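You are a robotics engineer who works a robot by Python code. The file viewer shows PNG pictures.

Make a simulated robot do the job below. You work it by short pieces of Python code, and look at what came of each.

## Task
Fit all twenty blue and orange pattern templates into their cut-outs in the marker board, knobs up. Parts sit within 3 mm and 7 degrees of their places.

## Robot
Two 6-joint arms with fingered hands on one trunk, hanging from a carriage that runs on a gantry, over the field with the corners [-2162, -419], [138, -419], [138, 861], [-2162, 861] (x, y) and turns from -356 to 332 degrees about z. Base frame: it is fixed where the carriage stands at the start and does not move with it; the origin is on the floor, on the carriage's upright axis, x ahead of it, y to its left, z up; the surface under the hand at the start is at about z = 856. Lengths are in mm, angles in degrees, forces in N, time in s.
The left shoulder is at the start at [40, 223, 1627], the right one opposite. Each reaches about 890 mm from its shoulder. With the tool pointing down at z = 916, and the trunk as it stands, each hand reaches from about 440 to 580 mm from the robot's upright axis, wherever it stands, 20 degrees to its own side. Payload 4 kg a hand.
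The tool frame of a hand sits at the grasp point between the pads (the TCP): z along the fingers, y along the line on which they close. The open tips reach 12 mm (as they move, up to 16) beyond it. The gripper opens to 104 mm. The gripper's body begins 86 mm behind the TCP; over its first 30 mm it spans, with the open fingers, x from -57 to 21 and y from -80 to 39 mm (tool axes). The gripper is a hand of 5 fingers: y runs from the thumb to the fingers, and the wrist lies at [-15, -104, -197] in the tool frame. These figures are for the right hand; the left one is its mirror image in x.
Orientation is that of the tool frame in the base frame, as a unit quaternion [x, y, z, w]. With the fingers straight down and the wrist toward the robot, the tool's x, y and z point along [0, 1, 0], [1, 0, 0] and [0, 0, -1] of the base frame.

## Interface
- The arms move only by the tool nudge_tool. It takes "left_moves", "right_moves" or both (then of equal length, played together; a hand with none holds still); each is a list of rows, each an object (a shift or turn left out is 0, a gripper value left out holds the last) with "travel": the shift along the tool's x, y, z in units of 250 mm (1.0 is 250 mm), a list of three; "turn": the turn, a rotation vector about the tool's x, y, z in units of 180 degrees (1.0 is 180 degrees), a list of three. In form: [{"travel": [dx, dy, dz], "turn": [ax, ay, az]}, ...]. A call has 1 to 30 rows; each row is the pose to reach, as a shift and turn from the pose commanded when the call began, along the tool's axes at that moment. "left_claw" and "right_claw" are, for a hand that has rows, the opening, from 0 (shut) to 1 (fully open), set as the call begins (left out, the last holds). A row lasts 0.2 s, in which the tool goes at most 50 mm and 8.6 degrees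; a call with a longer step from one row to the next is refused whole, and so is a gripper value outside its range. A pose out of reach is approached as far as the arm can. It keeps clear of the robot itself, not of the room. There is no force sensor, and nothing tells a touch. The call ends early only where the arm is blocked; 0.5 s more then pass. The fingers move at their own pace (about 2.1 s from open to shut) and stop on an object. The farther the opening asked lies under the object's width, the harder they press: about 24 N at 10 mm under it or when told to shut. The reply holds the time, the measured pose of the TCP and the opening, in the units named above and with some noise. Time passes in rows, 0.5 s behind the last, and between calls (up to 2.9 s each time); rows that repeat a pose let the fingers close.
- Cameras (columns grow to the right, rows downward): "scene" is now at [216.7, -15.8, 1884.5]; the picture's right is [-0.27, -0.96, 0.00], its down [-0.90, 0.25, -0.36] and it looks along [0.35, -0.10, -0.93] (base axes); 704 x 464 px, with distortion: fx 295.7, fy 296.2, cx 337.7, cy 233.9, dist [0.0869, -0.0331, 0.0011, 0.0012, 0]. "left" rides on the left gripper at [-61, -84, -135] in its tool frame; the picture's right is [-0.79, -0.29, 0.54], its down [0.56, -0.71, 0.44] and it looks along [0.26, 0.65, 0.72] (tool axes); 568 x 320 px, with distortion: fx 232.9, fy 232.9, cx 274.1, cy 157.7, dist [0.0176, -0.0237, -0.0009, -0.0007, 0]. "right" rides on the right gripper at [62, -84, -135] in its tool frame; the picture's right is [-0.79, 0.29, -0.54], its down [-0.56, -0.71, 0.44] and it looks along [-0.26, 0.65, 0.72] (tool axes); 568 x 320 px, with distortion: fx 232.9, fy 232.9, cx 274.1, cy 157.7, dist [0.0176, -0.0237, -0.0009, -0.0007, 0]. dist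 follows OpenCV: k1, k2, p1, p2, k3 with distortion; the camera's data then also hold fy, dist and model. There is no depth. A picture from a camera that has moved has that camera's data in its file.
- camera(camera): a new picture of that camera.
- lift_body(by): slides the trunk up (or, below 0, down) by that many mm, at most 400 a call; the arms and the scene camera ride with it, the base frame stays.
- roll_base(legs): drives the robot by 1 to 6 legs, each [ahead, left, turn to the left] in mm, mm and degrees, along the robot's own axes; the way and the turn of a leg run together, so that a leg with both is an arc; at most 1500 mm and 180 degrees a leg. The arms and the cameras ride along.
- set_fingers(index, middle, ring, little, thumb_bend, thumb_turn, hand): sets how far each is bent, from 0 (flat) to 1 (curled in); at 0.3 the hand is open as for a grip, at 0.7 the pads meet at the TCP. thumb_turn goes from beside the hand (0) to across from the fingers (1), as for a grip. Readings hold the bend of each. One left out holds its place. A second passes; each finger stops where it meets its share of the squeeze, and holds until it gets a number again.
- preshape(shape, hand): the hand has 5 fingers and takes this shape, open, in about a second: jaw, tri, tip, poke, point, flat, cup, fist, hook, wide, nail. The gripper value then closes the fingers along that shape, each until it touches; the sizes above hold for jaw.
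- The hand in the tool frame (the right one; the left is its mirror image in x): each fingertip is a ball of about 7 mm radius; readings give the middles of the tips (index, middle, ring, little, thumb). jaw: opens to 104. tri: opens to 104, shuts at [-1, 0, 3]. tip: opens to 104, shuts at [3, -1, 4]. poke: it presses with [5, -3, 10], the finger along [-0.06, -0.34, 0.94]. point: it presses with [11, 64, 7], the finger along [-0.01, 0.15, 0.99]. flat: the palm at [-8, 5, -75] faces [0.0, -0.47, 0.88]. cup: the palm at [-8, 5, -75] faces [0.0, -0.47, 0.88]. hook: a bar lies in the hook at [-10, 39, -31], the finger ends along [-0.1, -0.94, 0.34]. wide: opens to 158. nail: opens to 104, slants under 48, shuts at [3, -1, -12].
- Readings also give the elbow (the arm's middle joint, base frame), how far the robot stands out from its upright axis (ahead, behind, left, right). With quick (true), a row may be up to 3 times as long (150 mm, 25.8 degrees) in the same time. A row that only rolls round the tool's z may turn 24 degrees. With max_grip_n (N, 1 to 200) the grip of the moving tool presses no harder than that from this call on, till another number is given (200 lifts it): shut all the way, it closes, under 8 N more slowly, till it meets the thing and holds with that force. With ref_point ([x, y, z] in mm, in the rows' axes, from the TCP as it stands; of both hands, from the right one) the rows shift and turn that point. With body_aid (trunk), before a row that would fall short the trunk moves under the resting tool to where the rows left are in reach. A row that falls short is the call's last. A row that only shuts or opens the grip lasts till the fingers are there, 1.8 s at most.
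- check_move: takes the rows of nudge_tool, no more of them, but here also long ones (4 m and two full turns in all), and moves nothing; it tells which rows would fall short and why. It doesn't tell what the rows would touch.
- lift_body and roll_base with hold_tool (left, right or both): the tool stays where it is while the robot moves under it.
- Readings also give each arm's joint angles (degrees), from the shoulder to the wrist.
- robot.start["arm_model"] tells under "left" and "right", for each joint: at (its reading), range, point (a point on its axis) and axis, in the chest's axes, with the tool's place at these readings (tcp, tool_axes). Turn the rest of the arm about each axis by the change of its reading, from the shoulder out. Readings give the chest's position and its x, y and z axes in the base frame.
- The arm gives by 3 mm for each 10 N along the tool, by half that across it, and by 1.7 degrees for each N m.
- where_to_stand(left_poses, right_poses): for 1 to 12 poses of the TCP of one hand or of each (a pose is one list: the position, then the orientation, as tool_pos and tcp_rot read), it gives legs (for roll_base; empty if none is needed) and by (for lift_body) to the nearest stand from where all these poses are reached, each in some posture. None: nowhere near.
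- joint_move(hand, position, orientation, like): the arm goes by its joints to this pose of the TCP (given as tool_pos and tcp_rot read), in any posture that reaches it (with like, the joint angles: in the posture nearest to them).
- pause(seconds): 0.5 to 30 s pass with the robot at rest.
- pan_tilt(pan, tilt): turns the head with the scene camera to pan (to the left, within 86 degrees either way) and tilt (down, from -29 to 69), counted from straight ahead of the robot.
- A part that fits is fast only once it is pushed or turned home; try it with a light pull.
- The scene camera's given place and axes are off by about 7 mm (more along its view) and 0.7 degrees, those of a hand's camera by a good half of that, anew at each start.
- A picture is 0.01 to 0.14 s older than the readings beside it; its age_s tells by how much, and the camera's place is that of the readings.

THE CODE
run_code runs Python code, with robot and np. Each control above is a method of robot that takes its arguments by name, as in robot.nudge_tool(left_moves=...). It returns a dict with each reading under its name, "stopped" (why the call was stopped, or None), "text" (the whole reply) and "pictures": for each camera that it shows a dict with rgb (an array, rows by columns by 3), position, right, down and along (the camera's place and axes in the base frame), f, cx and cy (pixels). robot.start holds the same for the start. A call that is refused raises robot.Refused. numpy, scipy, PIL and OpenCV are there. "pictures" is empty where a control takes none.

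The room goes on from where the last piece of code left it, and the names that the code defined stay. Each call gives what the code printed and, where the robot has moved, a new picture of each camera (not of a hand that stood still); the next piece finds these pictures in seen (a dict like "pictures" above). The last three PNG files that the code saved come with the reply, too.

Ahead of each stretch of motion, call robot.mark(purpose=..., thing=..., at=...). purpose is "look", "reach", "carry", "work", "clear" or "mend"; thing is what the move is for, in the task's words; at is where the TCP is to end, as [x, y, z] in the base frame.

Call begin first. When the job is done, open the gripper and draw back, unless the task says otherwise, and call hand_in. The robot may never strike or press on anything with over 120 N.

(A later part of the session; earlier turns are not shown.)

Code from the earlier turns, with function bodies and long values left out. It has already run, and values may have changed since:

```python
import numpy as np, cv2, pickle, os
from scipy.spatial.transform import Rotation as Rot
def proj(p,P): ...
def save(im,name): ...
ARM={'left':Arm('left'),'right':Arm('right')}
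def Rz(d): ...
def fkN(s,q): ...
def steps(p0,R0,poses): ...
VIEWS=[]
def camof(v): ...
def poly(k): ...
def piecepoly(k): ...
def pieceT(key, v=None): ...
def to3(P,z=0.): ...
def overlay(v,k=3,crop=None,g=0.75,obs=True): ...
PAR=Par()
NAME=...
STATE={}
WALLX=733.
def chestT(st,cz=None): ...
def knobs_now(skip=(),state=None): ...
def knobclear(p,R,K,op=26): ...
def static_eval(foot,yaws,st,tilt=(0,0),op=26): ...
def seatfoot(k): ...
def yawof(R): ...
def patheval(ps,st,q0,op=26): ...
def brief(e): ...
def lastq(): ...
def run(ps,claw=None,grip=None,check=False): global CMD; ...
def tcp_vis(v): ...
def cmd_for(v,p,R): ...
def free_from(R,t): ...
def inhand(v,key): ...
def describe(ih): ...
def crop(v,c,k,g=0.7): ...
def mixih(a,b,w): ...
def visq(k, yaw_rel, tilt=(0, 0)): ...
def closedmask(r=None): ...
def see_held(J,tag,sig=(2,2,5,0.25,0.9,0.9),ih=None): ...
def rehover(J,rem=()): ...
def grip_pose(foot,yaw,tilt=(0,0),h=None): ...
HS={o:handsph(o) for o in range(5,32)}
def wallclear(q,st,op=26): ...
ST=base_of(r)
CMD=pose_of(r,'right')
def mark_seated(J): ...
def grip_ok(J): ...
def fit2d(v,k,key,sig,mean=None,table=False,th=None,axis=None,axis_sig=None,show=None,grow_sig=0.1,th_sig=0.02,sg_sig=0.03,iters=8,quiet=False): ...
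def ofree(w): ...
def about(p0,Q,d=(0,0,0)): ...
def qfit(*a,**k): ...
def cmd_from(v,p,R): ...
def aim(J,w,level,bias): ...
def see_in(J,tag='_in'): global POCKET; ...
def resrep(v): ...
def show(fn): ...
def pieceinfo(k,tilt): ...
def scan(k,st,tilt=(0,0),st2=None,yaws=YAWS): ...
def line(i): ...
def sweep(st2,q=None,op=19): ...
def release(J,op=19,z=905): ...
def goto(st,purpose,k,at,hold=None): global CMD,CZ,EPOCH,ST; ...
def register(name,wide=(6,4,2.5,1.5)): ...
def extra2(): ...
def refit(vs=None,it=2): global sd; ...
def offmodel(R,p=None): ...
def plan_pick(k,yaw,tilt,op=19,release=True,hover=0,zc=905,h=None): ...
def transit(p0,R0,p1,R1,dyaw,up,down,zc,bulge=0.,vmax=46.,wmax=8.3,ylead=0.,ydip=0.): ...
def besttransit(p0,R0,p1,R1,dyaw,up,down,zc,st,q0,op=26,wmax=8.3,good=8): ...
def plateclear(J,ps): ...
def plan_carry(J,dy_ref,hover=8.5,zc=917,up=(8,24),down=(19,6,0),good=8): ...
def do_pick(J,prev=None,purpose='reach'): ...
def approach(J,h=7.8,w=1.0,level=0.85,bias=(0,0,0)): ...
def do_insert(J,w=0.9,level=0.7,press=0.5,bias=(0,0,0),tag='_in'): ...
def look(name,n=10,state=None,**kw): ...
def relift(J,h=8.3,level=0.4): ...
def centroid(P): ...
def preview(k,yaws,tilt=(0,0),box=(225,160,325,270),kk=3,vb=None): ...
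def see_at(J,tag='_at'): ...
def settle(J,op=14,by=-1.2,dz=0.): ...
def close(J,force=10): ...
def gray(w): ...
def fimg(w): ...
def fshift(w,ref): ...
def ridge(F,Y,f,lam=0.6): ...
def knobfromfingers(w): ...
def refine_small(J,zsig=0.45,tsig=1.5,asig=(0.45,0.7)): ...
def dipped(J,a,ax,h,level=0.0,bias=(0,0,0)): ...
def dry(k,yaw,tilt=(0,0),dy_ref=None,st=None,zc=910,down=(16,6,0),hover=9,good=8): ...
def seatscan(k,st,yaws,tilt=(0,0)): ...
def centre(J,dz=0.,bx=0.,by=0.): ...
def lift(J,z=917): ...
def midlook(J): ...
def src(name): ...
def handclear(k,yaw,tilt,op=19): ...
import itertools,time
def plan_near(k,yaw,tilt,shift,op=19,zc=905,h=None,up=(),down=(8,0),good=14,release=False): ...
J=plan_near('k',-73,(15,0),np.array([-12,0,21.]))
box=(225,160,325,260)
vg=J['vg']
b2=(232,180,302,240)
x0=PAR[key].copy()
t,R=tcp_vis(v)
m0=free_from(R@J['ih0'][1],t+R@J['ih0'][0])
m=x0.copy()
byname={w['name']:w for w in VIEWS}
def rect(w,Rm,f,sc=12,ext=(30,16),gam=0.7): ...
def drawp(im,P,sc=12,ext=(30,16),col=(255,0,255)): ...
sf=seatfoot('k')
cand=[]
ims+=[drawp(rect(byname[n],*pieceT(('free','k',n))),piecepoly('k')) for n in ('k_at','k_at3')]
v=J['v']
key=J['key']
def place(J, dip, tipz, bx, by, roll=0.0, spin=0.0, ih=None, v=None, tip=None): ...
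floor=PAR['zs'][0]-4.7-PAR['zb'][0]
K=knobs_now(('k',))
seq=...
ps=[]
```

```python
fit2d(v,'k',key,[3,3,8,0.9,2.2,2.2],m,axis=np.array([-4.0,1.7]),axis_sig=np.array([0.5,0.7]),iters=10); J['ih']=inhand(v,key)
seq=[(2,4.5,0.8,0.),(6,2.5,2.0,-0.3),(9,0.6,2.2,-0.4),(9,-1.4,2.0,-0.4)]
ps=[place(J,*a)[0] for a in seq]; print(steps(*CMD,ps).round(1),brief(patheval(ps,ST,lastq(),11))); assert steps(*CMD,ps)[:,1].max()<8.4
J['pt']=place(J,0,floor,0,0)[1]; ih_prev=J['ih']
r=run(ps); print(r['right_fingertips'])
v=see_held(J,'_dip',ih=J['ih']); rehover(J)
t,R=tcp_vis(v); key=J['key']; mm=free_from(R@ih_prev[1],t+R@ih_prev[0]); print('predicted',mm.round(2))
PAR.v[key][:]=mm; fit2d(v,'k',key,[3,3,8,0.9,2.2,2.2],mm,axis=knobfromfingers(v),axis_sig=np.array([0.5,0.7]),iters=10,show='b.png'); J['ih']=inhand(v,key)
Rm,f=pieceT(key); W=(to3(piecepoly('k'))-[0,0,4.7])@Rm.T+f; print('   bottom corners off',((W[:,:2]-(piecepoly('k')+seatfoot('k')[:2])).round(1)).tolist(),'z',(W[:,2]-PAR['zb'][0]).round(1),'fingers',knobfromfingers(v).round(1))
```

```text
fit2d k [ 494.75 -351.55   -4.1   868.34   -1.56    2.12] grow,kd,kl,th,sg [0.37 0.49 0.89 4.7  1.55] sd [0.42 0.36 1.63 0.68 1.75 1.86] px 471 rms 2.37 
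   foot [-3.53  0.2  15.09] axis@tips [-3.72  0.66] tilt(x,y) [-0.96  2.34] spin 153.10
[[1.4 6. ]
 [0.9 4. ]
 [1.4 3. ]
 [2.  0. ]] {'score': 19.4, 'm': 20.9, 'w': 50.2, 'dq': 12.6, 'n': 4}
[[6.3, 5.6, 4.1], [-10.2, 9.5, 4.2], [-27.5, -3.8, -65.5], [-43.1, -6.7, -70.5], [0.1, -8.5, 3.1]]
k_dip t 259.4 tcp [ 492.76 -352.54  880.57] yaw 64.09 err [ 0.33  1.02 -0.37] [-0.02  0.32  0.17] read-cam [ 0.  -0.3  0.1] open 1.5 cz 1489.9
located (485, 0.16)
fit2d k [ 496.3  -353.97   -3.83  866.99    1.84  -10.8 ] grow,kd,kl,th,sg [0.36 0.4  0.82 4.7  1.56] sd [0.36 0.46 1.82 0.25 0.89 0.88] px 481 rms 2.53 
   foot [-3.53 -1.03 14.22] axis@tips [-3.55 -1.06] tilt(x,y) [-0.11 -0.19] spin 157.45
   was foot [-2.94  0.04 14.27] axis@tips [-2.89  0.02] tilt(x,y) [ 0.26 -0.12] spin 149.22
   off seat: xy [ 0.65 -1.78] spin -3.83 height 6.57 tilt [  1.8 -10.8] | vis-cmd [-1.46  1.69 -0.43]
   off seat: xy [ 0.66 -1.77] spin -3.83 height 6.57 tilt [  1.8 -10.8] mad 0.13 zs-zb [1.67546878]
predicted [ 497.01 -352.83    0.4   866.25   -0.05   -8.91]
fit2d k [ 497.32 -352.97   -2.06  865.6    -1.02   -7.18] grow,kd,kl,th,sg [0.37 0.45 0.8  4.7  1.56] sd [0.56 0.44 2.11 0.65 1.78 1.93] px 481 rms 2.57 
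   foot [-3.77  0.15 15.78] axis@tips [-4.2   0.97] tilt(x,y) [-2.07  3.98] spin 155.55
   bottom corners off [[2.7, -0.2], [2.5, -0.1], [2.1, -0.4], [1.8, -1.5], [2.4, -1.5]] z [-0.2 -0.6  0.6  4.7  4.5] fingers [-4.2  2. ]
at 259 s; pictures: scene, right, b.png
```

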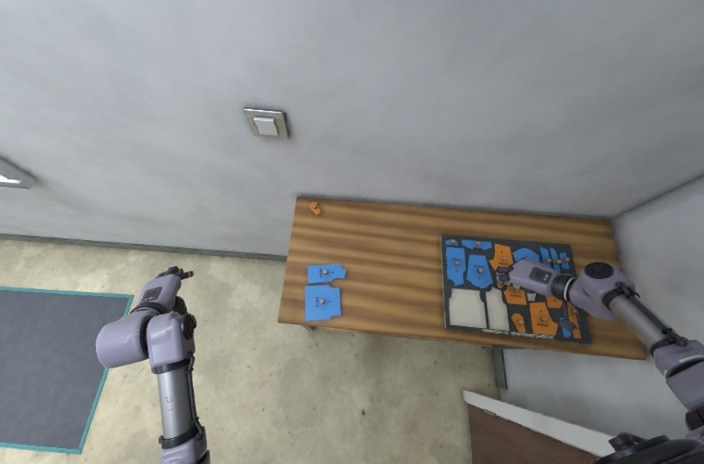

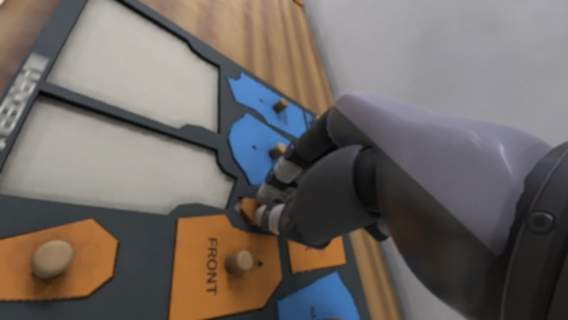

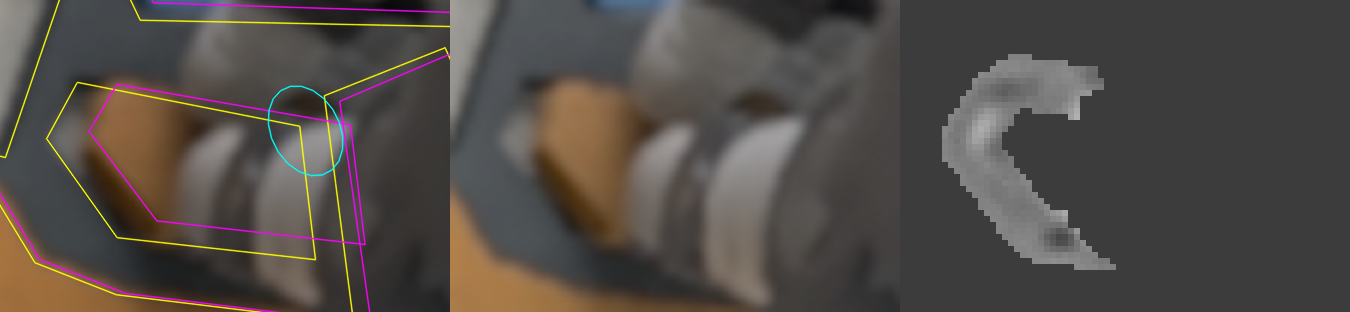

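```python
J['ih']=mixih(ih_prev,J['ih'],0.7); ih_prev=J['ih']; print(describe(J['ih']))
seq=[(8.5,-1.7,1.6,0.0,0,1.0),(7,-2.1,0.4,0.2,0,1.0),(4,-2.5,-0.2,0.2,0,0.8),(1.5,-2.9,-0.3,0.2,0,0.6),(0,floor-0.5,-0.3,0.2,0,0.4)]
ps=[place(J,*a)[0] for a in seq]; print([(p-CMD[0]).round(1).tolist() for p,R in ps]); print(steps(*CMD,ps).round(1).tolist(),brief(patheval(ps,ST,lastq(),11)))
J['pt']=place(J,0,floor,0,0)[1]
r=run(ps); print(r['right_fingertips'])
v=see_in(J,'_in'); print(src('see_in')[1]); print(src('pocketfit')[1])
save(overlay(v,3,(100,60,400,320)),'a.png')
```

```text
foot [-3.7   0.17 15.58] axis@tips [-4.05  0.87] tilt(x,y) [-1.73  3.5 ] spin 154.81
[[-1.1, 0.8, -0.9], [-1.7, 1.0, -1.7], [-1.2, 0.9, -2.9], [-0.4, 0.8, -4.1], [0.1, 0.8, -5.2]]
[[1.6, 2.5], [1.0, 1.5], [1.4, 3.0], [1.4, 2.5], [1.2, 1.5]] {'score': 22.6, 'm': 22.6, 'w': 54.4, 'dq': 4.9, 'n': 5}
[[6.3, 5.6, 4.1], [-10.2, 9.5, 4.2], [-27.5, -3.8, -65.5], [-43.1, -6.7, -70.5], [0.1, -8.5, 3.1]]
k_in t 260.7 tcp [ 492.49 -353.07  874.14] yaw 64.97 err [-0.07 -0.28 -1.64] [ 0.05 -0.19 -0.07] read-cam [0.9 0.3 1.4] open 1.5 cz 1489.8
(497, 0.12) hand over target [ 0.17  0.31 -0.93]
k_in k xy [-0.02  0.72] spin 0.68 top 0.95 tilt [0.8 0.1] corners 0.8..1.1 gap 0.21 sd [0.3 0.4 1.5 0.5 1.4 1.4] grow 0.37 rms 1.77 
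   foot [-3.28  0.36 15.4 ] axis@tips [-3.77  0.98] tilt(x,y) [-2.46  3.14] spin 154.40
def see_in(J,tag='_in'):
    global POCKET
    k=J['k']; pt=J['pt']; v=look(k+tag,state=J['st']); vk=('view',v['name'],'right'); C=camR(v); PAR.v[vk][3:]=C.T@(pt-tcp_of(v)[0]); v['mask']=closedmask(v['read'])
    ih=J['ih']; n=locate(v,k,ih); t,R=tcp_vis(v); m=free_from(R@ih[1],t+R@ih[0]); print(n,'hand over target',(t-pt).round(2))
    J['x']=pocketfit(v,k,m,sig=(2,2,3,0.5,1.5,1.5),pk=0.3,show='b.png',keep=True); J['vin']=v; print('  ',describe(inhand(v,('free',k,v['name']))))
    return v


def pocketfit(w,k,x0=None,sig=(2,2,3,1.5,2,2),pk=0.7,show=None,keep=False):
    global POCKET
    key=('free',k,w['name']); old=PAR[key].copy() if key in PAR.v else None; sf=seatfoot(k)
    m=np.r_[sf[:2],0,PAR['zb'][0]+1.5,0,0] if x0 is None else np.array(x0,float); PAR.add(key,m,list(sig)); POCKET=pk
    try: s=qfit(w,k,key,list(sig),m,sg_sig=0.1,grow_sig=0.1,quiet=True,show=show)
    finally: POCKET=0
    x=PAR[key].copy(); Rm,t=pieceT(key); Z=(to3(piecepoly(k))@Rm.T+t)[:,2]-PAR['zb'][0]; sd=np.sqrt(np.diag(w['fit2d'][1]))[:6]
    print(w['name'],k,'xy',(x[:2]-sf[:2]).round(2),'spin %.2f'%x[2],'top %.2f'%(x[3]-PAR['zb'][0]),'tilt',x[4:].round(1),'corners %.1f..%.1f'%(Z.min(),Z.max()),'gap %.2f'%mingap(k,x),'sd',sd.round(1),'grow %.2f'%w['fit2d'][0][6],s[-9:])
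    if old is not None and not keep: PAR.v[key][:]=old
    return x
at 261 s; pictures: scene, right, b.png, a.png
```

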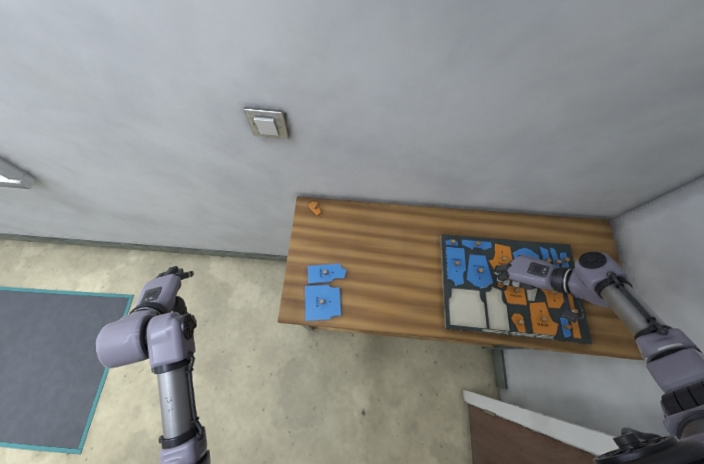

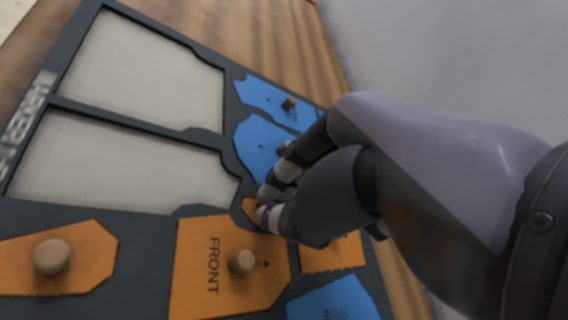

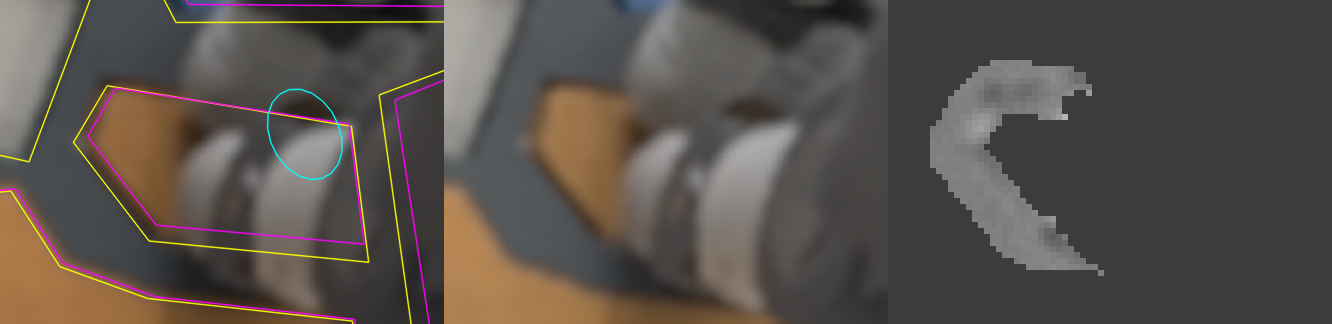

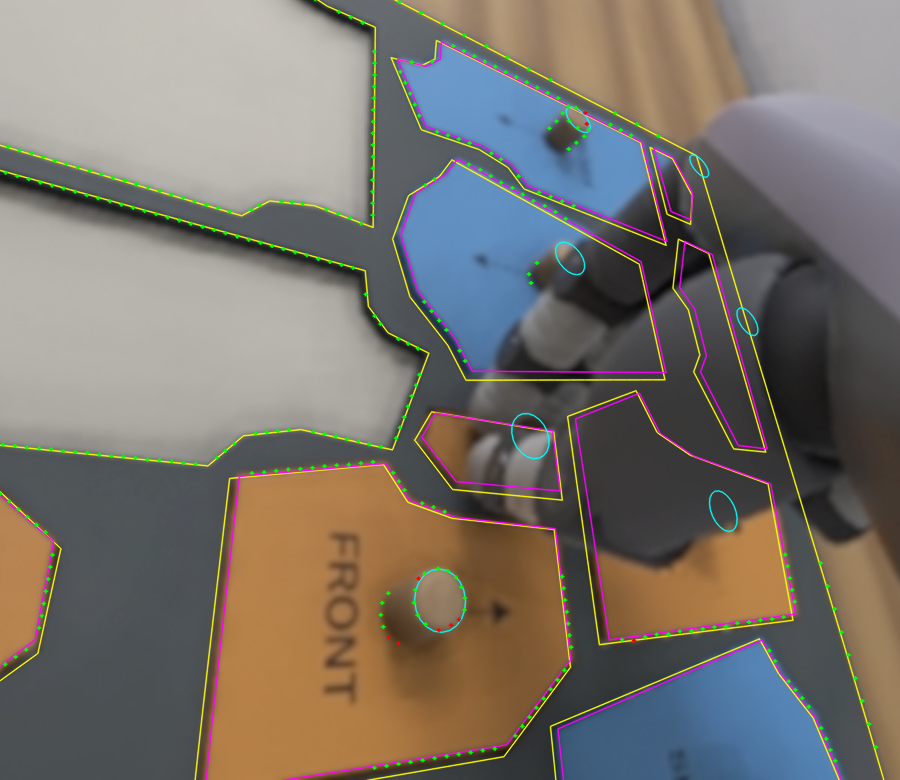

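```python
mark_seated(J); print(STATE['k'])
for y in (-58,-60,-62,-64,-66,-68,-70):
    print(y,[round(float(handclear('m',y,(t,0))[0]),1) for t in (0,2,4,6,8,10,12)],visq('m',y-47.9,(6,0)),[round(float(knobclear(*grip_pose(seatfoot('m'),y-47.9,(t,0)),knobs_now(('m',)),19)),1) for t in (4,8)])
res={}
for x,y,h in itertools.product(range(-40,161,20),range(140,321,20),(30,35,40,45,50,55)):
    st=(x,y,h); m1,w1,q1=static_eval(pieceT(STATE['m'])[1],[-65.],st,(7,0))
    if m1[0]<8: continue
    m2,w2,q2=static_eval(seatfoot('m'),[-113.],st,(7,0)); res[st]=(m1[0],m2[0],w2[0])
for st,r in sorted(res.items(),key=lambda a:-min(a[1][0],a[1][1],(a[1][2]-25)*.5))[:25]: print(st,np.round(r))
save(preview('m',[-65],(7,0),kk=5),'a.png')
```

```text
('seat', 'k', 'end')
-58 [1.0, 2.0, 3.0, 4.0, 5.1, 6.1, 7.2] (0.96, 9) [15.2, 14.7]
-60 [2.0, 3.0, 4.1, 5.1, 6.2, 7.2, 8.3] (0.95, 9) [15.8, 15.2]
-62 [0.7, 4.1, 5.1, 6.2, 7.3, 8.4, 9.5] (0.95, 9) [16.4, 15.8]
-64 [-2.9, 1.5, 6.0, 7.4, 8.5, 9.6, 10.7] (0.95, 9) [17.0, 16.4]
-66 [-6.5, -2.0, 2.5, 7.1, 9.7, 10.8, 11.9] (0.95, 9) [17.4, 17.0]
-68 [-10.1, -5.5, -0.9, 3.7, 8.4, 12.0, 13.2] (0.94, 9) [17.7, 17.7]
-70 [-13.6, -9.0, -4.4, 0.4, 5.1, 10.0, 14.5] (0.94, 9) [18.0, 18.4]
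(40, 220, 40) [ 20.  22. 163.]
(60, 240, 40) [ 21.  20. 163.]
(20, 200, 45) [ 20.  21. 163.]
(40, 220, 45) [ 28.  19. 163.]
(100, 260, 40) [ 19.  18. 163.]
(80, 240, 40) [ 18.  19. 163.]
(60, 220, 40) [ 17.  20. 163.]
(40, 200, 40) [ 17.  22. 163.]
(20, 200, 50) [ 29.  17. 163.]
(40, 200, 45) [ 25.  16. 163.]
(60, 240, 45) [ 29.  16. 163.]
(80, 260, 40) [ 21.  16. 163.]
(140, 280, 40) [ 17.  15. 163.]
(40, 220, 50) [ 37.  15. 163.]
(60, 220, 45) [ 26.  15. 163.]
(0, 180, 55) [ 25.  15. 163.]
(80, 220, 40) [ 15.  16. 163.]
(80, 240, 45) [ 26.  15. 163.]
(40, 240, 35) [ 15.  17. 163.]
(100, 260, 45) [ 27.  15. 163.]
(0, 180, 50) [ 15.  18. 163.]
(40, 240, 40) [ 23.  15. 163.]
(100, 240, 40) [ 16.  15. 163.]
(20, 220, 45) [ 25.  15. 163.]
(60, 200, 40) [ 15.  17. 163.]
at 261 s; pictures: a.png
```

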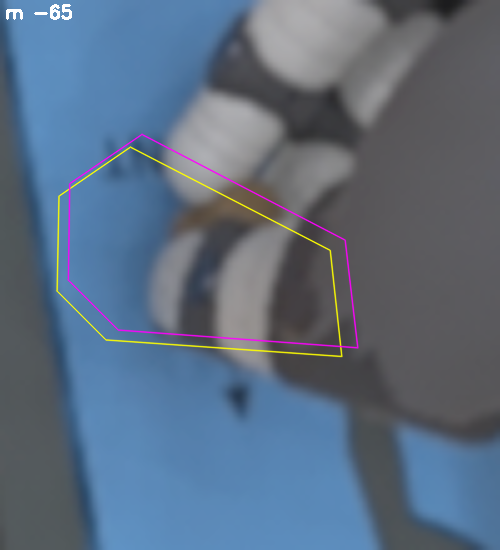

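```python
def armpts(q,st):
    c,C=chestT(st); p,R,pts,axs=fkN(ARM['right'],np.atleast_2d(q)); w=pts[:,4]; a=axs[:,4]
    f=pts[:,3]+axs[:,3]*((w-pts[:,3])*axs[:,3]).sum(1,keepdims=True); a=a*np.sign(((f-w)*a).sum(1,keepdims=True))
    H=HS[19]; arm=[w-a*10,w+a*35,w+a*75,pts[:,2],pts[:,3],(pts[:,2]+pts[:,3])/2,(pts[:,3]+f)/2]
    X=np.concatenate([p[:,None]+np.einsum('nij,kj->nki',R,H[:,:3]),np.stack(arm,1)],1)@C.T+c
    return X,np.r_[H[:,3],52,50,52,100,75,90,55]
def switchclear(q,st):
    X,rad=armpts(q,st); d=np.maximum(np.maximum(np.array([712,265,1140])-X,X-np.array([740,375,1250])),0); return (np.linalg.norm(d,axis=-1)-rad).min(1)
for st in [(40,220,42),(30,210,43),(40,220,40)]:
    print(st,sweep(st)); e=dry('m',-64,(6,0),-48,st,zc=912,good=7); print('   switch',switchclear(e['Q'],st).min().round(),'w',wallclear(e['Q'],st,11).round().astype(int).tolist())
```

```text
(40, 220, 42) [(73, [494, -352, 875]), (118, [518, -298, 875]), (133, [540, -242, 875]), (113, [561, -185, 875]), (95, [579, -126, 875]), (78, [595, -66, 875]), (61, [608, -5, 875])]
m -64 -> -112 {'score': 7.2, 'm': 7.2, 'w': 8.3, 'dq': 6.7, 'n': 22, 'b': (25, 0)} knobs 16.7
   switch 45.0 w [8, 8, 10, 13, 17, 22, 28, 34, 41, 50, 59, 68, 79, 91, 104, 117, 132, 147, 158, 162, 162, 162]
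(30, 210, 43) [(73, [494, -352, 875]), (117, [518, -298, 875]), (134, [539, -242, 875]), (115, [558, -185, 875]), (99, [575, -126, 875]), (82, [590, -66, 875]), (66, [602, -5, 875])]
m -64 -> -112 {'score': 7.3, 'm': 7.3, 'w': 8.3, 'dq': 6.8, 'n': 22, 'b': (25, 0)} knobs 16.7
   switch 45.0 w [8, 8, 10, 13, 17, 22, 28, 34, 41, 50, 59, 68, 79, 91, 104, 117, 132, 147, 158, 162, 162, 162]
(40, 220, 40) [(73, [494, -352, 875]), (116, [516, -300, 875]), (137, [536, -248, 875]), (119, [555, -194, 875]), (102, [572, -138, 875]), (88, [587, -82, 875]), (71, [600, -25, 875])]
m -64 -> -112 {'score': 8.3, 'm': 8.7, 'w': 8.3, 'dq': 7.2, 'n': 22, 'b': (0, 0)} knobs 16.7
   switch 47.0 w [8, 8, 12, 19, 27, 36, 45, 54, 64, 73, 82, 92, 101, 111, 121, 131, 142, 152, 159, 162, 162, 162]
at 261 s; pictures: none, as the robot has not moved
```

```python
st=(40,220,40.5)
release(J)
sw=sweep(st); print(sw); assert min(a for a,b in sw)>33
goto(st,'reach','m',grip_pose(pieceT(STATE['m'])[1],-64,(6,0))[0])
v=register('reg_m')
save(overlay(v,2),'a.png')
```

```text
[(51, [494, -351, 905]), (96, [517, -299, 905]), (136, [538, -245, 905]), (117, [556, -190, 905]), (100, [574, -134, 905]), (86, [589, -77, 905]), (73, [602, -19, 905])]
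stopped None stand [ 40.4 217.   40.3] cz 1490.2 hand [602.6 -22.1 904.1] yaw 85.5 t 264.7
reg_m t 264.7 tcp [602.29 -21.76 904.2 ] yaw 85.34 err [-0.31  0.34  0.1 ] [-0.14  0.   -0.14] read-cam [ 0.3 -0.3 -0.1] open 19.0 cz 1490.2
67 mad 0.07 corr [-0.0015 -0.003  -0.0017  0.9109 -0.5887 -3.5935] sd [0.0013 0.0014 0.001  0.4696 0.3422 0.5343] vis-cmd [-1.35 -1.75  2.96] [-0.32  0.05 -0.04]
at 265 s; pictures: scene, right, left, a.png
```

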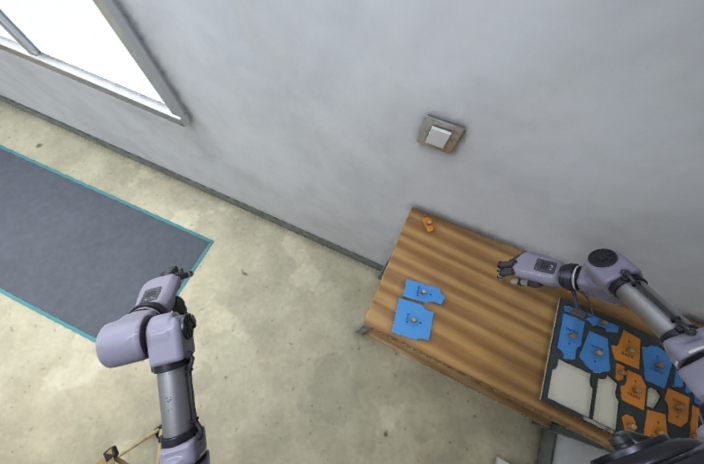

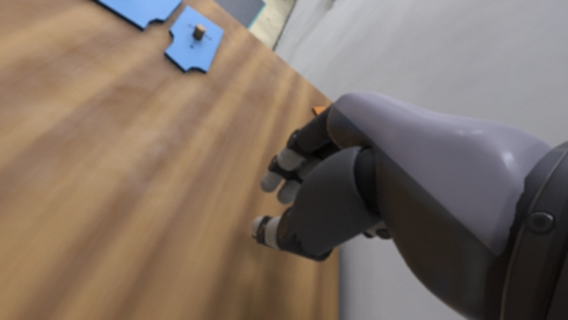

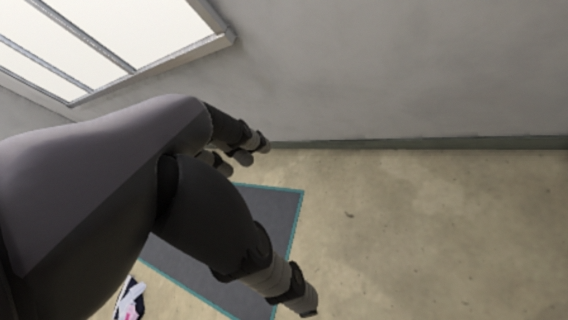

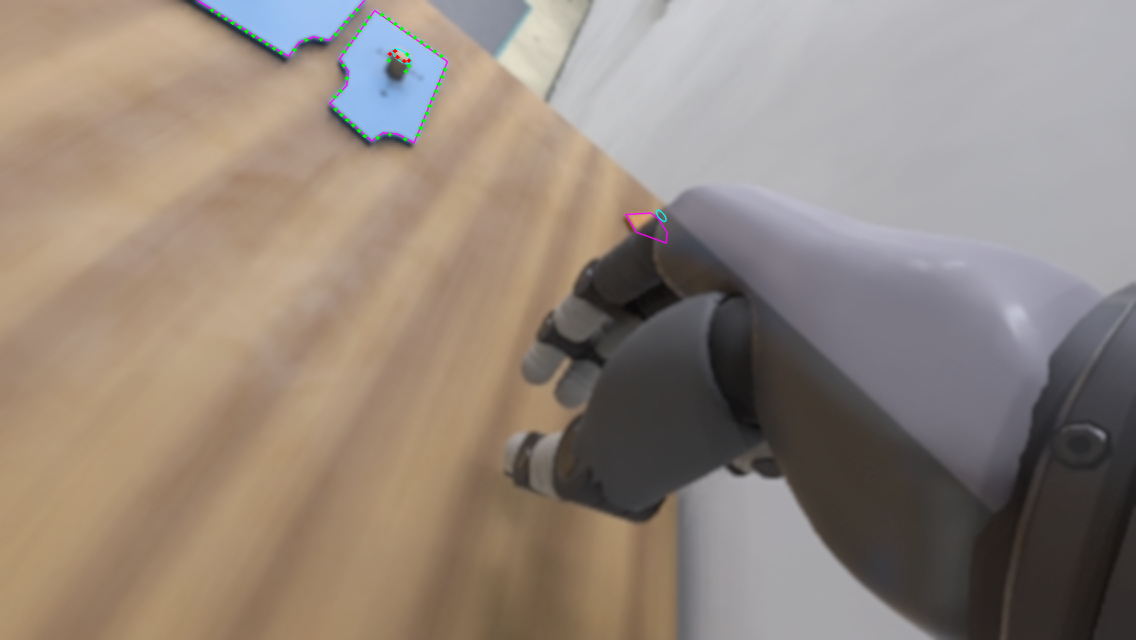

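```python
J=plan_near('m',-64,(6,0),np.array([-12,0,22.]))
print([ (p.round(0).tolist(),round(yawof(R))) for p,R in J['ps']]); print(wallclear(J['e']['Q'],ST,19).round(0)); print(switchclear(J['e']['Q'],ST).round(0))
```

```text
m orange pocket (1) dyaw -149 {'score': 14.0, 'm': 14.0, 'w': 16.5, 'dq': 11.3, 'n': 28, 'b': (0, 16)} knobs 9.3 off [-0.  -4.   2.9]
[([603.0, -20.0, 905.0], 85), ([605.0, -13.0, 905.0], 82), ([609.0, -3.0, 905.0], 79), ([612.0, 8.0, 905.0], 75), ([615.0, 18.0, 905.0], 70), ([618.0, 28.0, 905.0], 66), ([621.0, 38.0, 905.0], 61), ([624.0, 49.0, 905.0], 57), ([627.0, 59.0, 905.0], 52), ([631.0, 69.0, 905.0], 47), ([634.0, 79.0, 905.0], 41), ([637.0, 90.0, 905.0], 35), ([640.0, 100.0, 905.0], 30), ([643.0, 110.0, 905.0], 24), ([646.0, 120.0, 905.0], 17), ([649.0, 130.0, 905.0], 11), ([653.0, 141.0, 905.0], 4), ([656.0, 151.0, 905.0], -3), ([659.0, 161.0, 905.0], -10), ([662.0, 171.0, 905.0], -17), ([665.0, 182.0, 905.0], -24), ([668.0, 192.0, 905.0], -32), ([672.0, 202.0, 905.0], -40), ([675.0, 212.0, 905.0], -48), ([678.0, 223.0, 905.0], -56), ([680.0, 230.0, 903.0], -62), ([681.0, 232.0, 896.0], -64), ([681.0, 232.0, 888.0], -64)]
[72. 69. 64. 60. 56. 52. 49. 46. 43. 41. 39. 38. 37. 37. 33. 30. 28. 26. 23. 21. 18. 17. 16. 17. 18. 19. 19. 19.]
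[304. 299. 291. 283. 273. 263. 253. 244. 235. 226. 218. 210. 203. 196. 188. 179. 170. 157. 142. 129. 118. 104.  91.  79.  68.  60.  60.  63.]
at 265 s; pictures: none, as the robot has not moved
```

```python
v=do_pick(J)
im=np.ascontiguousarray(overlay(v,2)); 
L=np.array([[WALLX,y,849.3] for y in np.arange(-600,280,10.)]); u=proj(camof(v),L)
for a in u: cv2.circle(im,(int((a[0]+.5)*2),int((a[1]+.5)*2)),1,(255,0,0),-1)
save(im,'a.png')
```

```text
m_at t 270.7 tcp [678.46 230.99 888.05] yaw -64.01 err [-2.18 -0.89  0.18] [-0.15 -0.29 -0.01] read-cam [ 1.4  0.1 -0.3] open 19.0 cz 1490.2
fit2d m [691.13 227.25  47.71 854.21   0.    -0.  ] grow,kd,kl,th,sg [0.29 0.24 0.82 4.7  1.53] sd [0.14 0.25 0.78 0.29 0.1  0.1 ] px 779 rms 2.09 
(26, 0.18) map moved [0.06 0.01 0.05] fit-map [-0.04  0.07 -0.3   0.01] hand off by (tool) [ -8.36  -7.32 -20.32] vis-cmd [-0.71 -1.87  0.09]
at 271 s; pictures: scene, right, b.png, a.png
```

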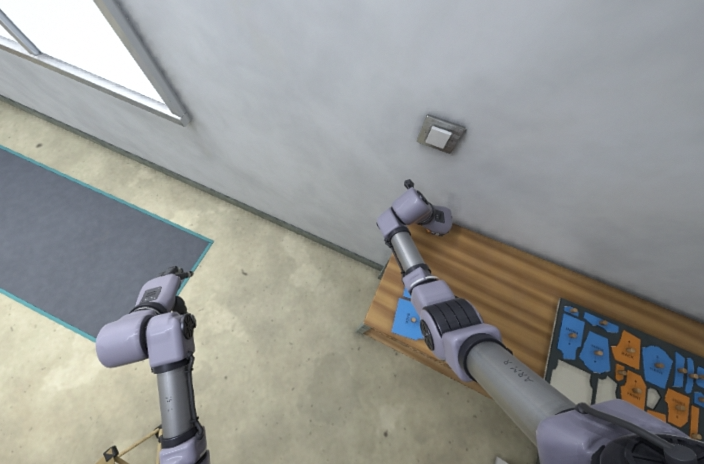

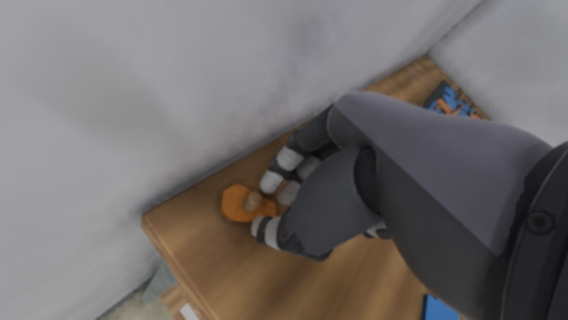

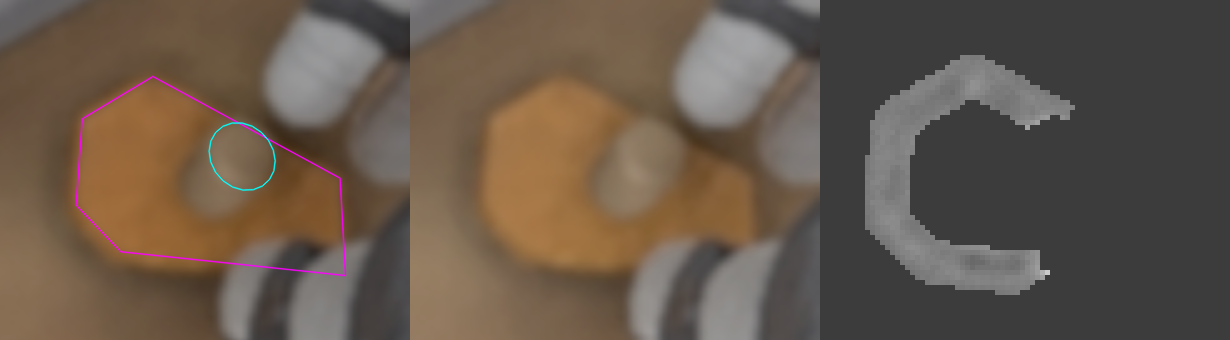

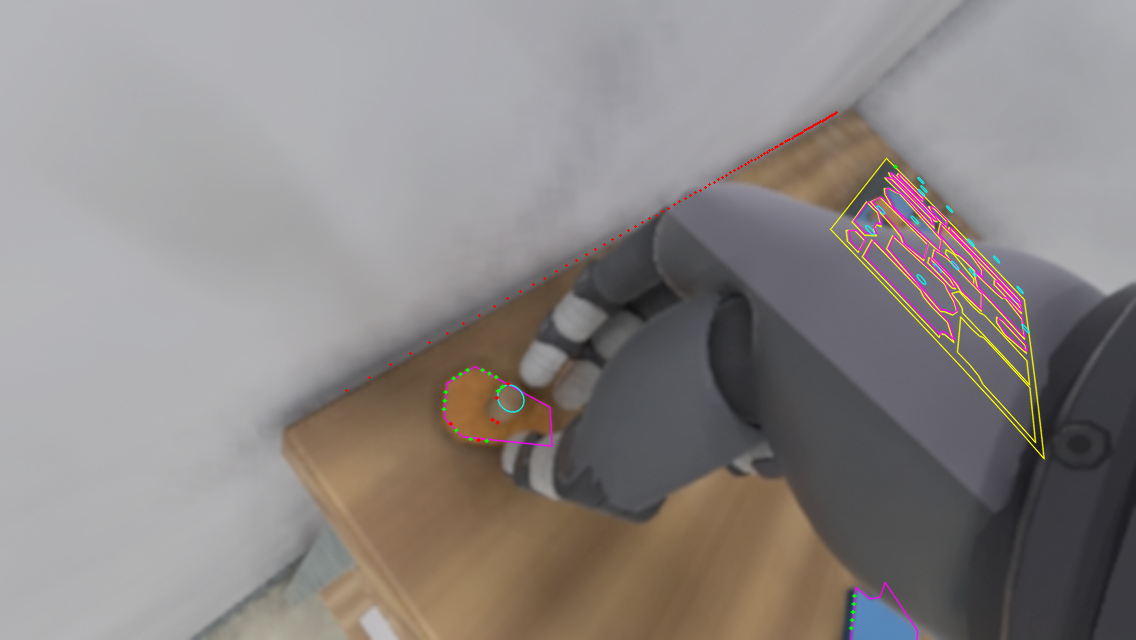

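```python
pc,Rc=cmd_for(J['v'],J['pg']+[-0.8,0.3,0],J['Rg']); d=pc-CMD[0]; print(d.round(2),np.degrees(Rot.from_matrix(Rc@CMD[1].T).as_rotvec()).round(2))
ps=[(CMD[0]+d*[0.7,0.7,0.1],Rc),(CMD[0]+d*[1,1,0.33],Rc),(CMD[0]+d*[1,1,0.75],Rc),(pc+[0,0,0.5],Rc)]
kk=np.array([J['foot']]); print([round(float(knobclear(p+(tcp_vis(J['v'])[0]-CMD[0]),R,kk,19)),1) for p,R in ps])
run(ps,claw=17/104.); v=see_at(J,'_at2')
```

```text
[ 11.92  -1.75 -19.25] [ 0.16  0.36 -0.02]
[10.7, 8.4, 5.6, 5.4]
m_at2 t 271.8 tcp [690.1  230.57 870.07] yaw -63.94 err [-2.45  0.44  0.95] [ 0.01 -0.05  0.08] read-cam [ 2.4 -0.7 -0.3] open 17.9 cz 1490.2
fit2d m [691.1  227.31  48.18 854.19   0.    -0.  ] grow,kd,kl,th,sg [0.28 0.15 0.89 4.7  1.54] sd [0.18 0.3  0.92 0.29 0.1  0.1 ] px 521 rms 1.90 
(10, 0.09) map moved [-0.03  0.04  0.03] fit-map [-0.03  0.09  0.13 -0.  ] hand off by (tool) [ 0.25 -1.3  -1.66] vis-cmd [-0.44 -0.91  1.26]
at 272 s; pictures: scene, right, b.png
```

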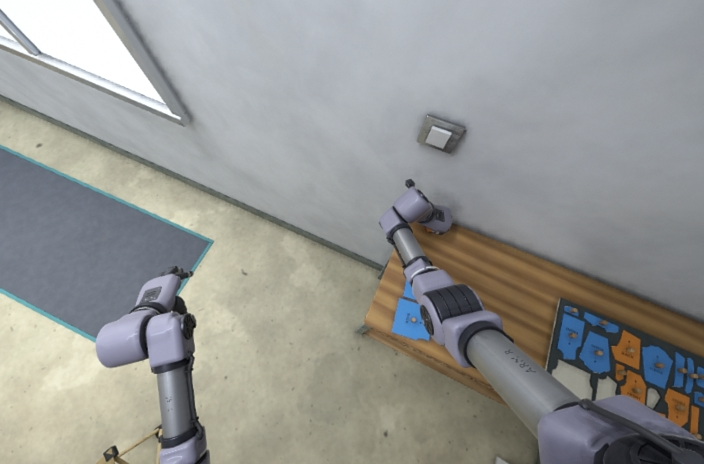

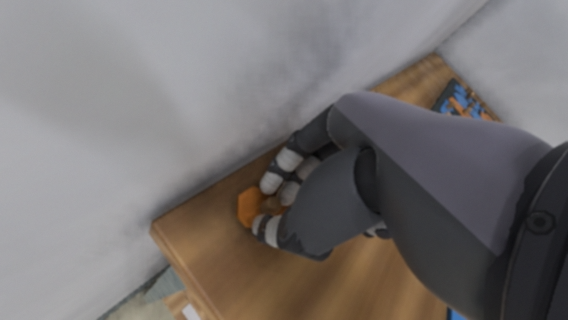

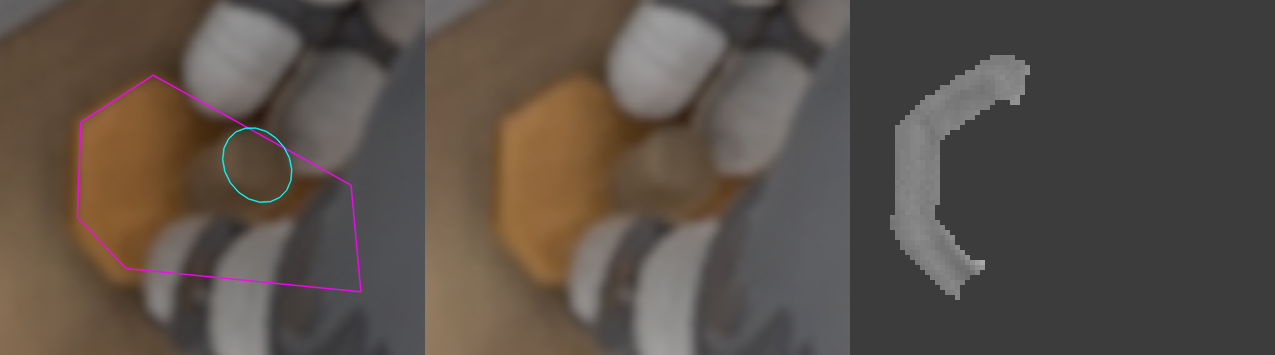

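```python
centre(J,dz=-0.1,bx=0.4,by=-0.5); v=see_at(J,'_at3')
```

```text
centre [ 0.64 -0.57 -1.74]
m_at3 t 272.3 tcp [692.07 228.14 869.  ] yaw -63.94 err [-1.12 -1.41  1.63] [-0.12  0.04  0.08] read-cam [ 1.2  0.9 -1.8] open 17.9 cz 1490.3
fit2d m [691.27 227.19  48.48 854.19   0.     0.  ] grow,kd,kl,th,sg [0.26 0.16 0.86 4.7  1.54] sd [0.19 0.31 0.94 0.29 0.1  0.1 ] px 512 rms 1.74 
(11, 0.1) map moved [-0.    0.03  0.02] fit-map [ 0.13 -0.07  0.41 -0.01] hand off by (tool) [0.17 0.71 0.48] vis-cmd [ 0.04 -2.15  0.85]
at 272 s; pictures: scene, b.png
```

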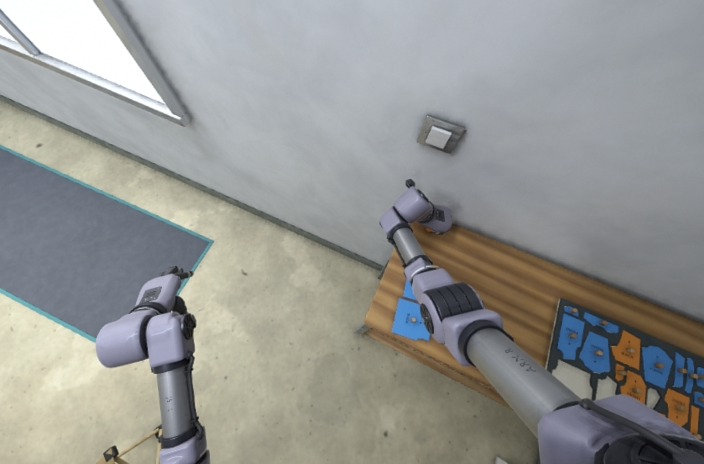

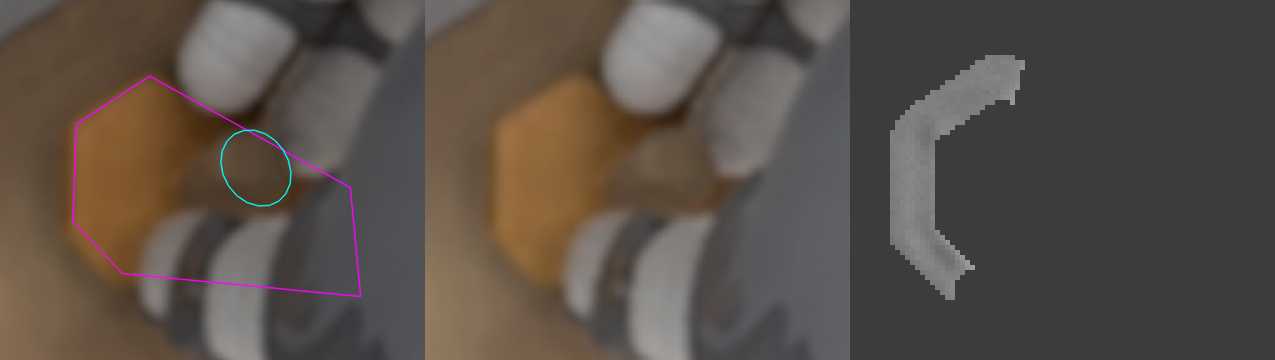

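```python
v=close(J); grip_ok(J); print(knobfromfingers(v))
va=J['v']; save(np.hstack([crop(va,box,7,0.55),crop(v,box,7,0.55)]),'a.png')
plan_carry(J,-48,hover=9,zc=912,good=6.5)
print([ (p.round(0).tolist(),round(yawof(R))) for p,R in J['ps']]); print(wallclear(J['e']['Q'],ST,11).round(0)); print(switchclear(J['e']['Q'],ST).round(0))
```

```text
tips [[5.5, 6.1, 4.3], [-9.7, 9.4, 2.3], [0.0, -14.9, 2.9]] open 5.9
m_grip t 273.4 tcp [692.24 228.25 869.03] yaw -63.93 err [-0.95 -1.31  1.65] [-0.08  0.02  0.09] read-cam [ 1.3  0.8 -1.8] open 5.9 cz 1490.2
located (2, 0.43)
fit2d m [689.08 229.76  48.09 854.17   0.07   0.13] grow,kd,kl,th,sg [0.28 0.22 1.01 4.7  1.54] sd [0.21 0.34 1.34 0.2  0.69 0.68] px 595 rms 2.16 
   foot [-3.65 -2.64 14.48] axis@tips [-2.59 -2.66] tilt(x,y) [ 5.79 -0.13] spin -22.12
   shift on closing [-2.06  2.5 ] spin 0.0 vis-cmd [-0.96 -1.26  1.56]
[-2.14805553 -4.74583365]
m dyaw -48.1 to yaw -112 {'score': 7.5, 'm': 8.0, 'w': 7.5, 'dq': 7.4, 'n': 22, 'b': (0, 0)} knobs at seat 15.2 plate 15.0
[([693.0, 230.0, 875.0], -64), ([693.0, 230.0, 891.0], -64), ([690.0, 220.0, 907.0], -65), ([680.0, 191.0, 912.0], -67), ([667.0, 150.0, 912.0], -70), ([653.0, 108.0, 912.0], -73), ([639.0, 66.0, 912.0], -76), ([625.0, 24.0, 912.0], -79), ([611.0, -19.0, 912.0], -82), ([597.0, -61.0, 912.0], -85), ([583.0, -103.0, 912.0], -88), ([569.0, -145.0, 912.0], -91), ([555.0, -187.0, 912.0], -94), ([541.0, -229.0, 912.0], -97), ([527.0, -271.0, 912.0], -100), ([513.0, -313.0, 912.0], -103), ([499.0, -355.0, 912.0], -106), ([485.0, -397.0, 912.0], -109), ([475.0, -425.0, 909.0], -111), ([472.0, -435.0, 900.0], -112), ([472.0, -435.0, 887.0], -112), ([472.0, -435.0, 881.0], -112)]
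[  7.   7.  11.  17.  26.  35.  44.  53.  62.  72.  81.  91. 100. 110. 120. 130. 141. 151. 159. 161. 161. 161.]
[ 57.  49.  45.  50.  65.  90. 120. 154. 189. 226. 264. 303. 342. 382. 423. 462. 497. 530. 551. 554. 545. 540.]
at 273 s; pictures: scene, right, b.png, a.png
```

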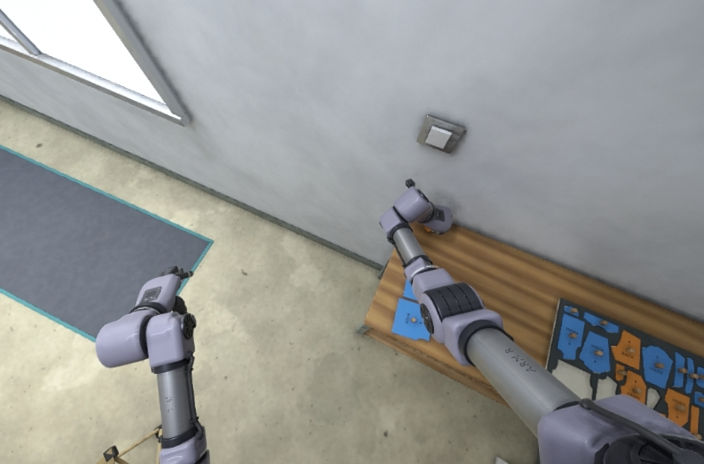

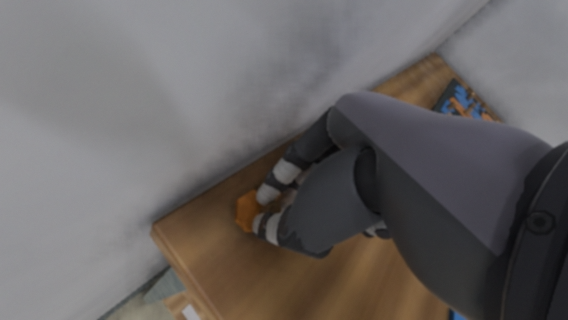

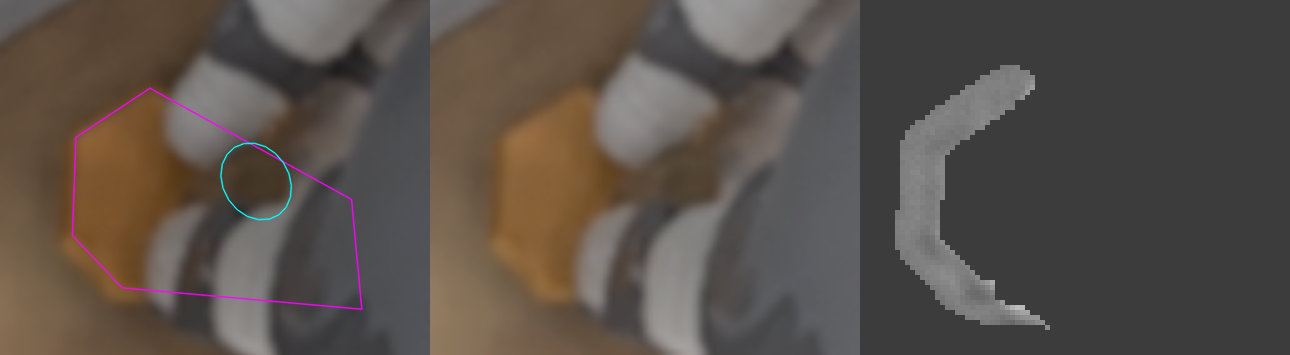

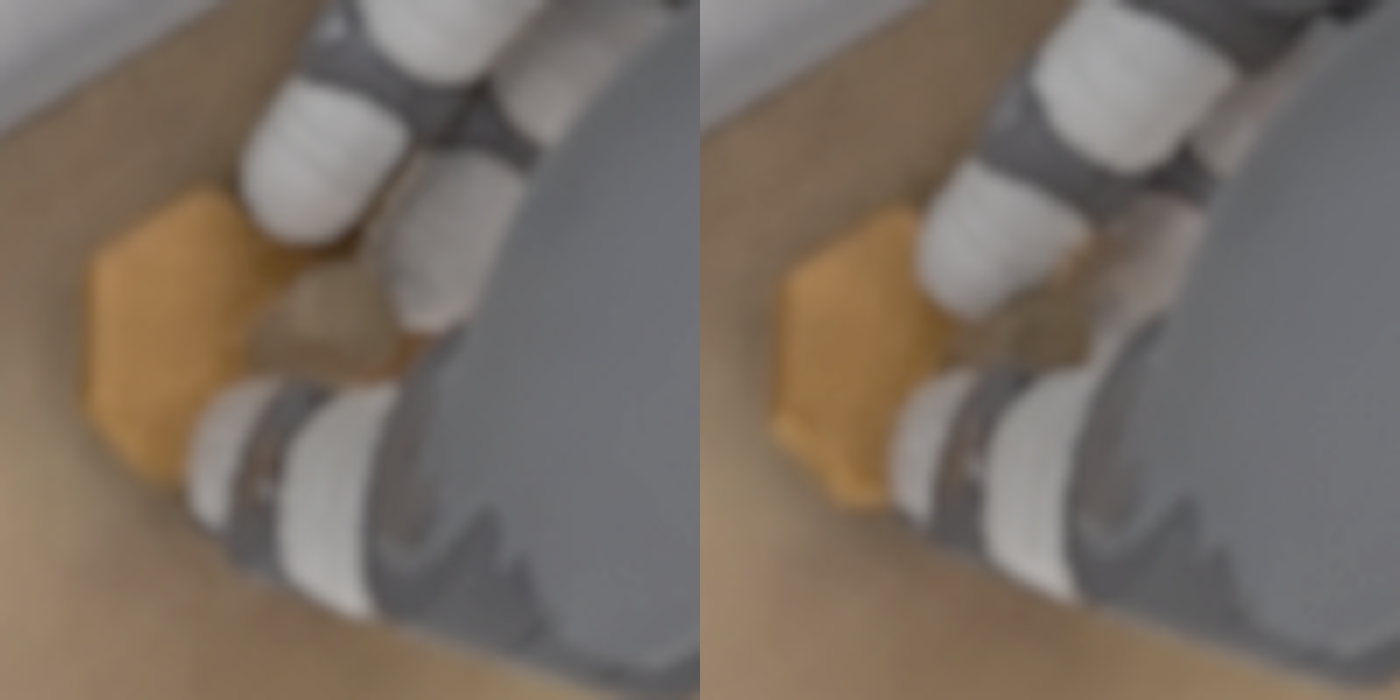

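```python
robot.mark(purpose='carry',thing=NAME['m']+' template',at=[float(x) for x in J['pt'].round()])
p,R=CMD; vg=J['vg']
r=run([(p+[0,0,3],R),(p+[-1.5,0,8],R),(p+[-6,-3,16],R)]); print(r['right_fingertips'],r['right_opening'],r['right_bend'])
vl=look('m_lift',state=J['st']); vl['mask']=closedmask(vl['read']); print(knobfromfingers(vl))
save(np.hstack([crop(vg,box,7,0.55),crop(vl,box,7,0.55)]),'a.png')
vk=('view',vl['name'],'right'); PAR.v[vk][3:]=PAR[('view',vg['name'],'right')][3:]
def tiltfit(w,k,ih,starts=((0,0),(6,0),(12,0),(0,-5),(8,-5)),table=True,tsig=10,zsig=1.2,show='c.png'):
    key=('free',k,w['name']); t,R=tcp_vis(w); res=[]; ax=knobfromfingers(w); f0,Rm0=ih
    m=free_from(R@Rm0,t+R@f0); sig=[4,4,15,zsig,tsig,tsig]; PAR.add(key,m,sig); w['state'][k]=key
    for rx,ry in starts:
        Rm=R@Rot.from_rotvec(np.radians([rx,ry,0])).as_matrix()@Rm0; f=t+R@np.r_[ax,4.]-Rm[:,2]*(f0[2]-4); PAR.v[key][:]=free_from(Rm,f)
        s=qfit(w,k,key,sig,m,table=table,iters=12,axis=ax,axis_sig=np.array([0.6,0.8])); print(s[s.index('sd'):],describe(inhand(w,key))); res.append((float(s.split('rms')[1]),PAR[key].copy()))
    res.sort(key=lambda a:a[0]); PAR.v[key][:]=res[0][1]; fit2d(w,k,key,sig,m,table=table,iters=8,axis=ax,axis_sig=np.array([0.6,0.8]),show=show); return key
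key=tiltfit(vl,'m',J['ih0'])
```

```text
[[6.1, 7.2, 2.6], [-10.6, 6.9, 3.2], [-27.5, -5.6, -63.9], [-41.5, -7.9, -67.8], [0.6, -12.1, 3.3]] 5.5 [0.7, 0.7, 1.0, 1.0, 0.66, 1.0]
m_lift t 274.5 tcp [685.62 226.63 883.85] yaw -63.92 err [-1.58  0.08  0.47] [0.03 0.12 0.1 ] read-cam [ 1.   0.3 -0.9] open 5.5 cz 1490.2
[-1.74023601 -2.5691754 ]
sd [0.19 0.61 1.35 1.05 3.57 2.44] px 606 rms 2.76  foot [-3.65 -1.29 14.53] axis@tips [-1.76 -2.47] tilt(x,y) [10.09 -6.3 ] spin -16.61
sd [0.19 0.62 1.33 1.04 3.72 2.52] px 621 rms 2.22  foot [-3.5  -1.54 14.2 ] axis@tips [-1.91 -2.24] tilt(x,y) [ 8.83 -3.83] spin -16.61
sd [0.19 0.62 1.34 1.05 3.7  2.53] px 632 rms 2.19  foot [-3.5  -1.46 14.29] axis@tips [-1.85 -2.25] tilt(x,y) [ 9.06 -4.33] spin -16.84
sd [0.2  0.61 1.33 1.05 3.73 2.56] px 612 rms 2.48  foot [-3.5  -1.51 14.33] axis@tips [-1.77 -2.3 ] tilt(x,y) [ 9.5  -4.29] spin -16.36
sd [0.19 0.62 1.33 1.04 3.72 2.52] px 622 rms 2.17  foot [-3.49 -1.54 14.21] axis@tips [-1.9  -2.24] tilt(x,y) [ 8.85 -3.87] spin -16.65
fit2d m [683.05 227.12  42.46 869.1   -5.97   1.72] grow,kd,kl,th,sg [0.27 0.27 0.89 4.7  1.54] sd [0.2  0.6  1.37 1.06 3.71 2.59] px 604 rms 2.69 
   foot [-3.53 -1.45 14.41] axis@tips [-1.72 -2.38] tilt(x,y) [ 9.81 -4.99] spin -16.42
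at 275 s; pictures: scene, right, a.png, c.png
```

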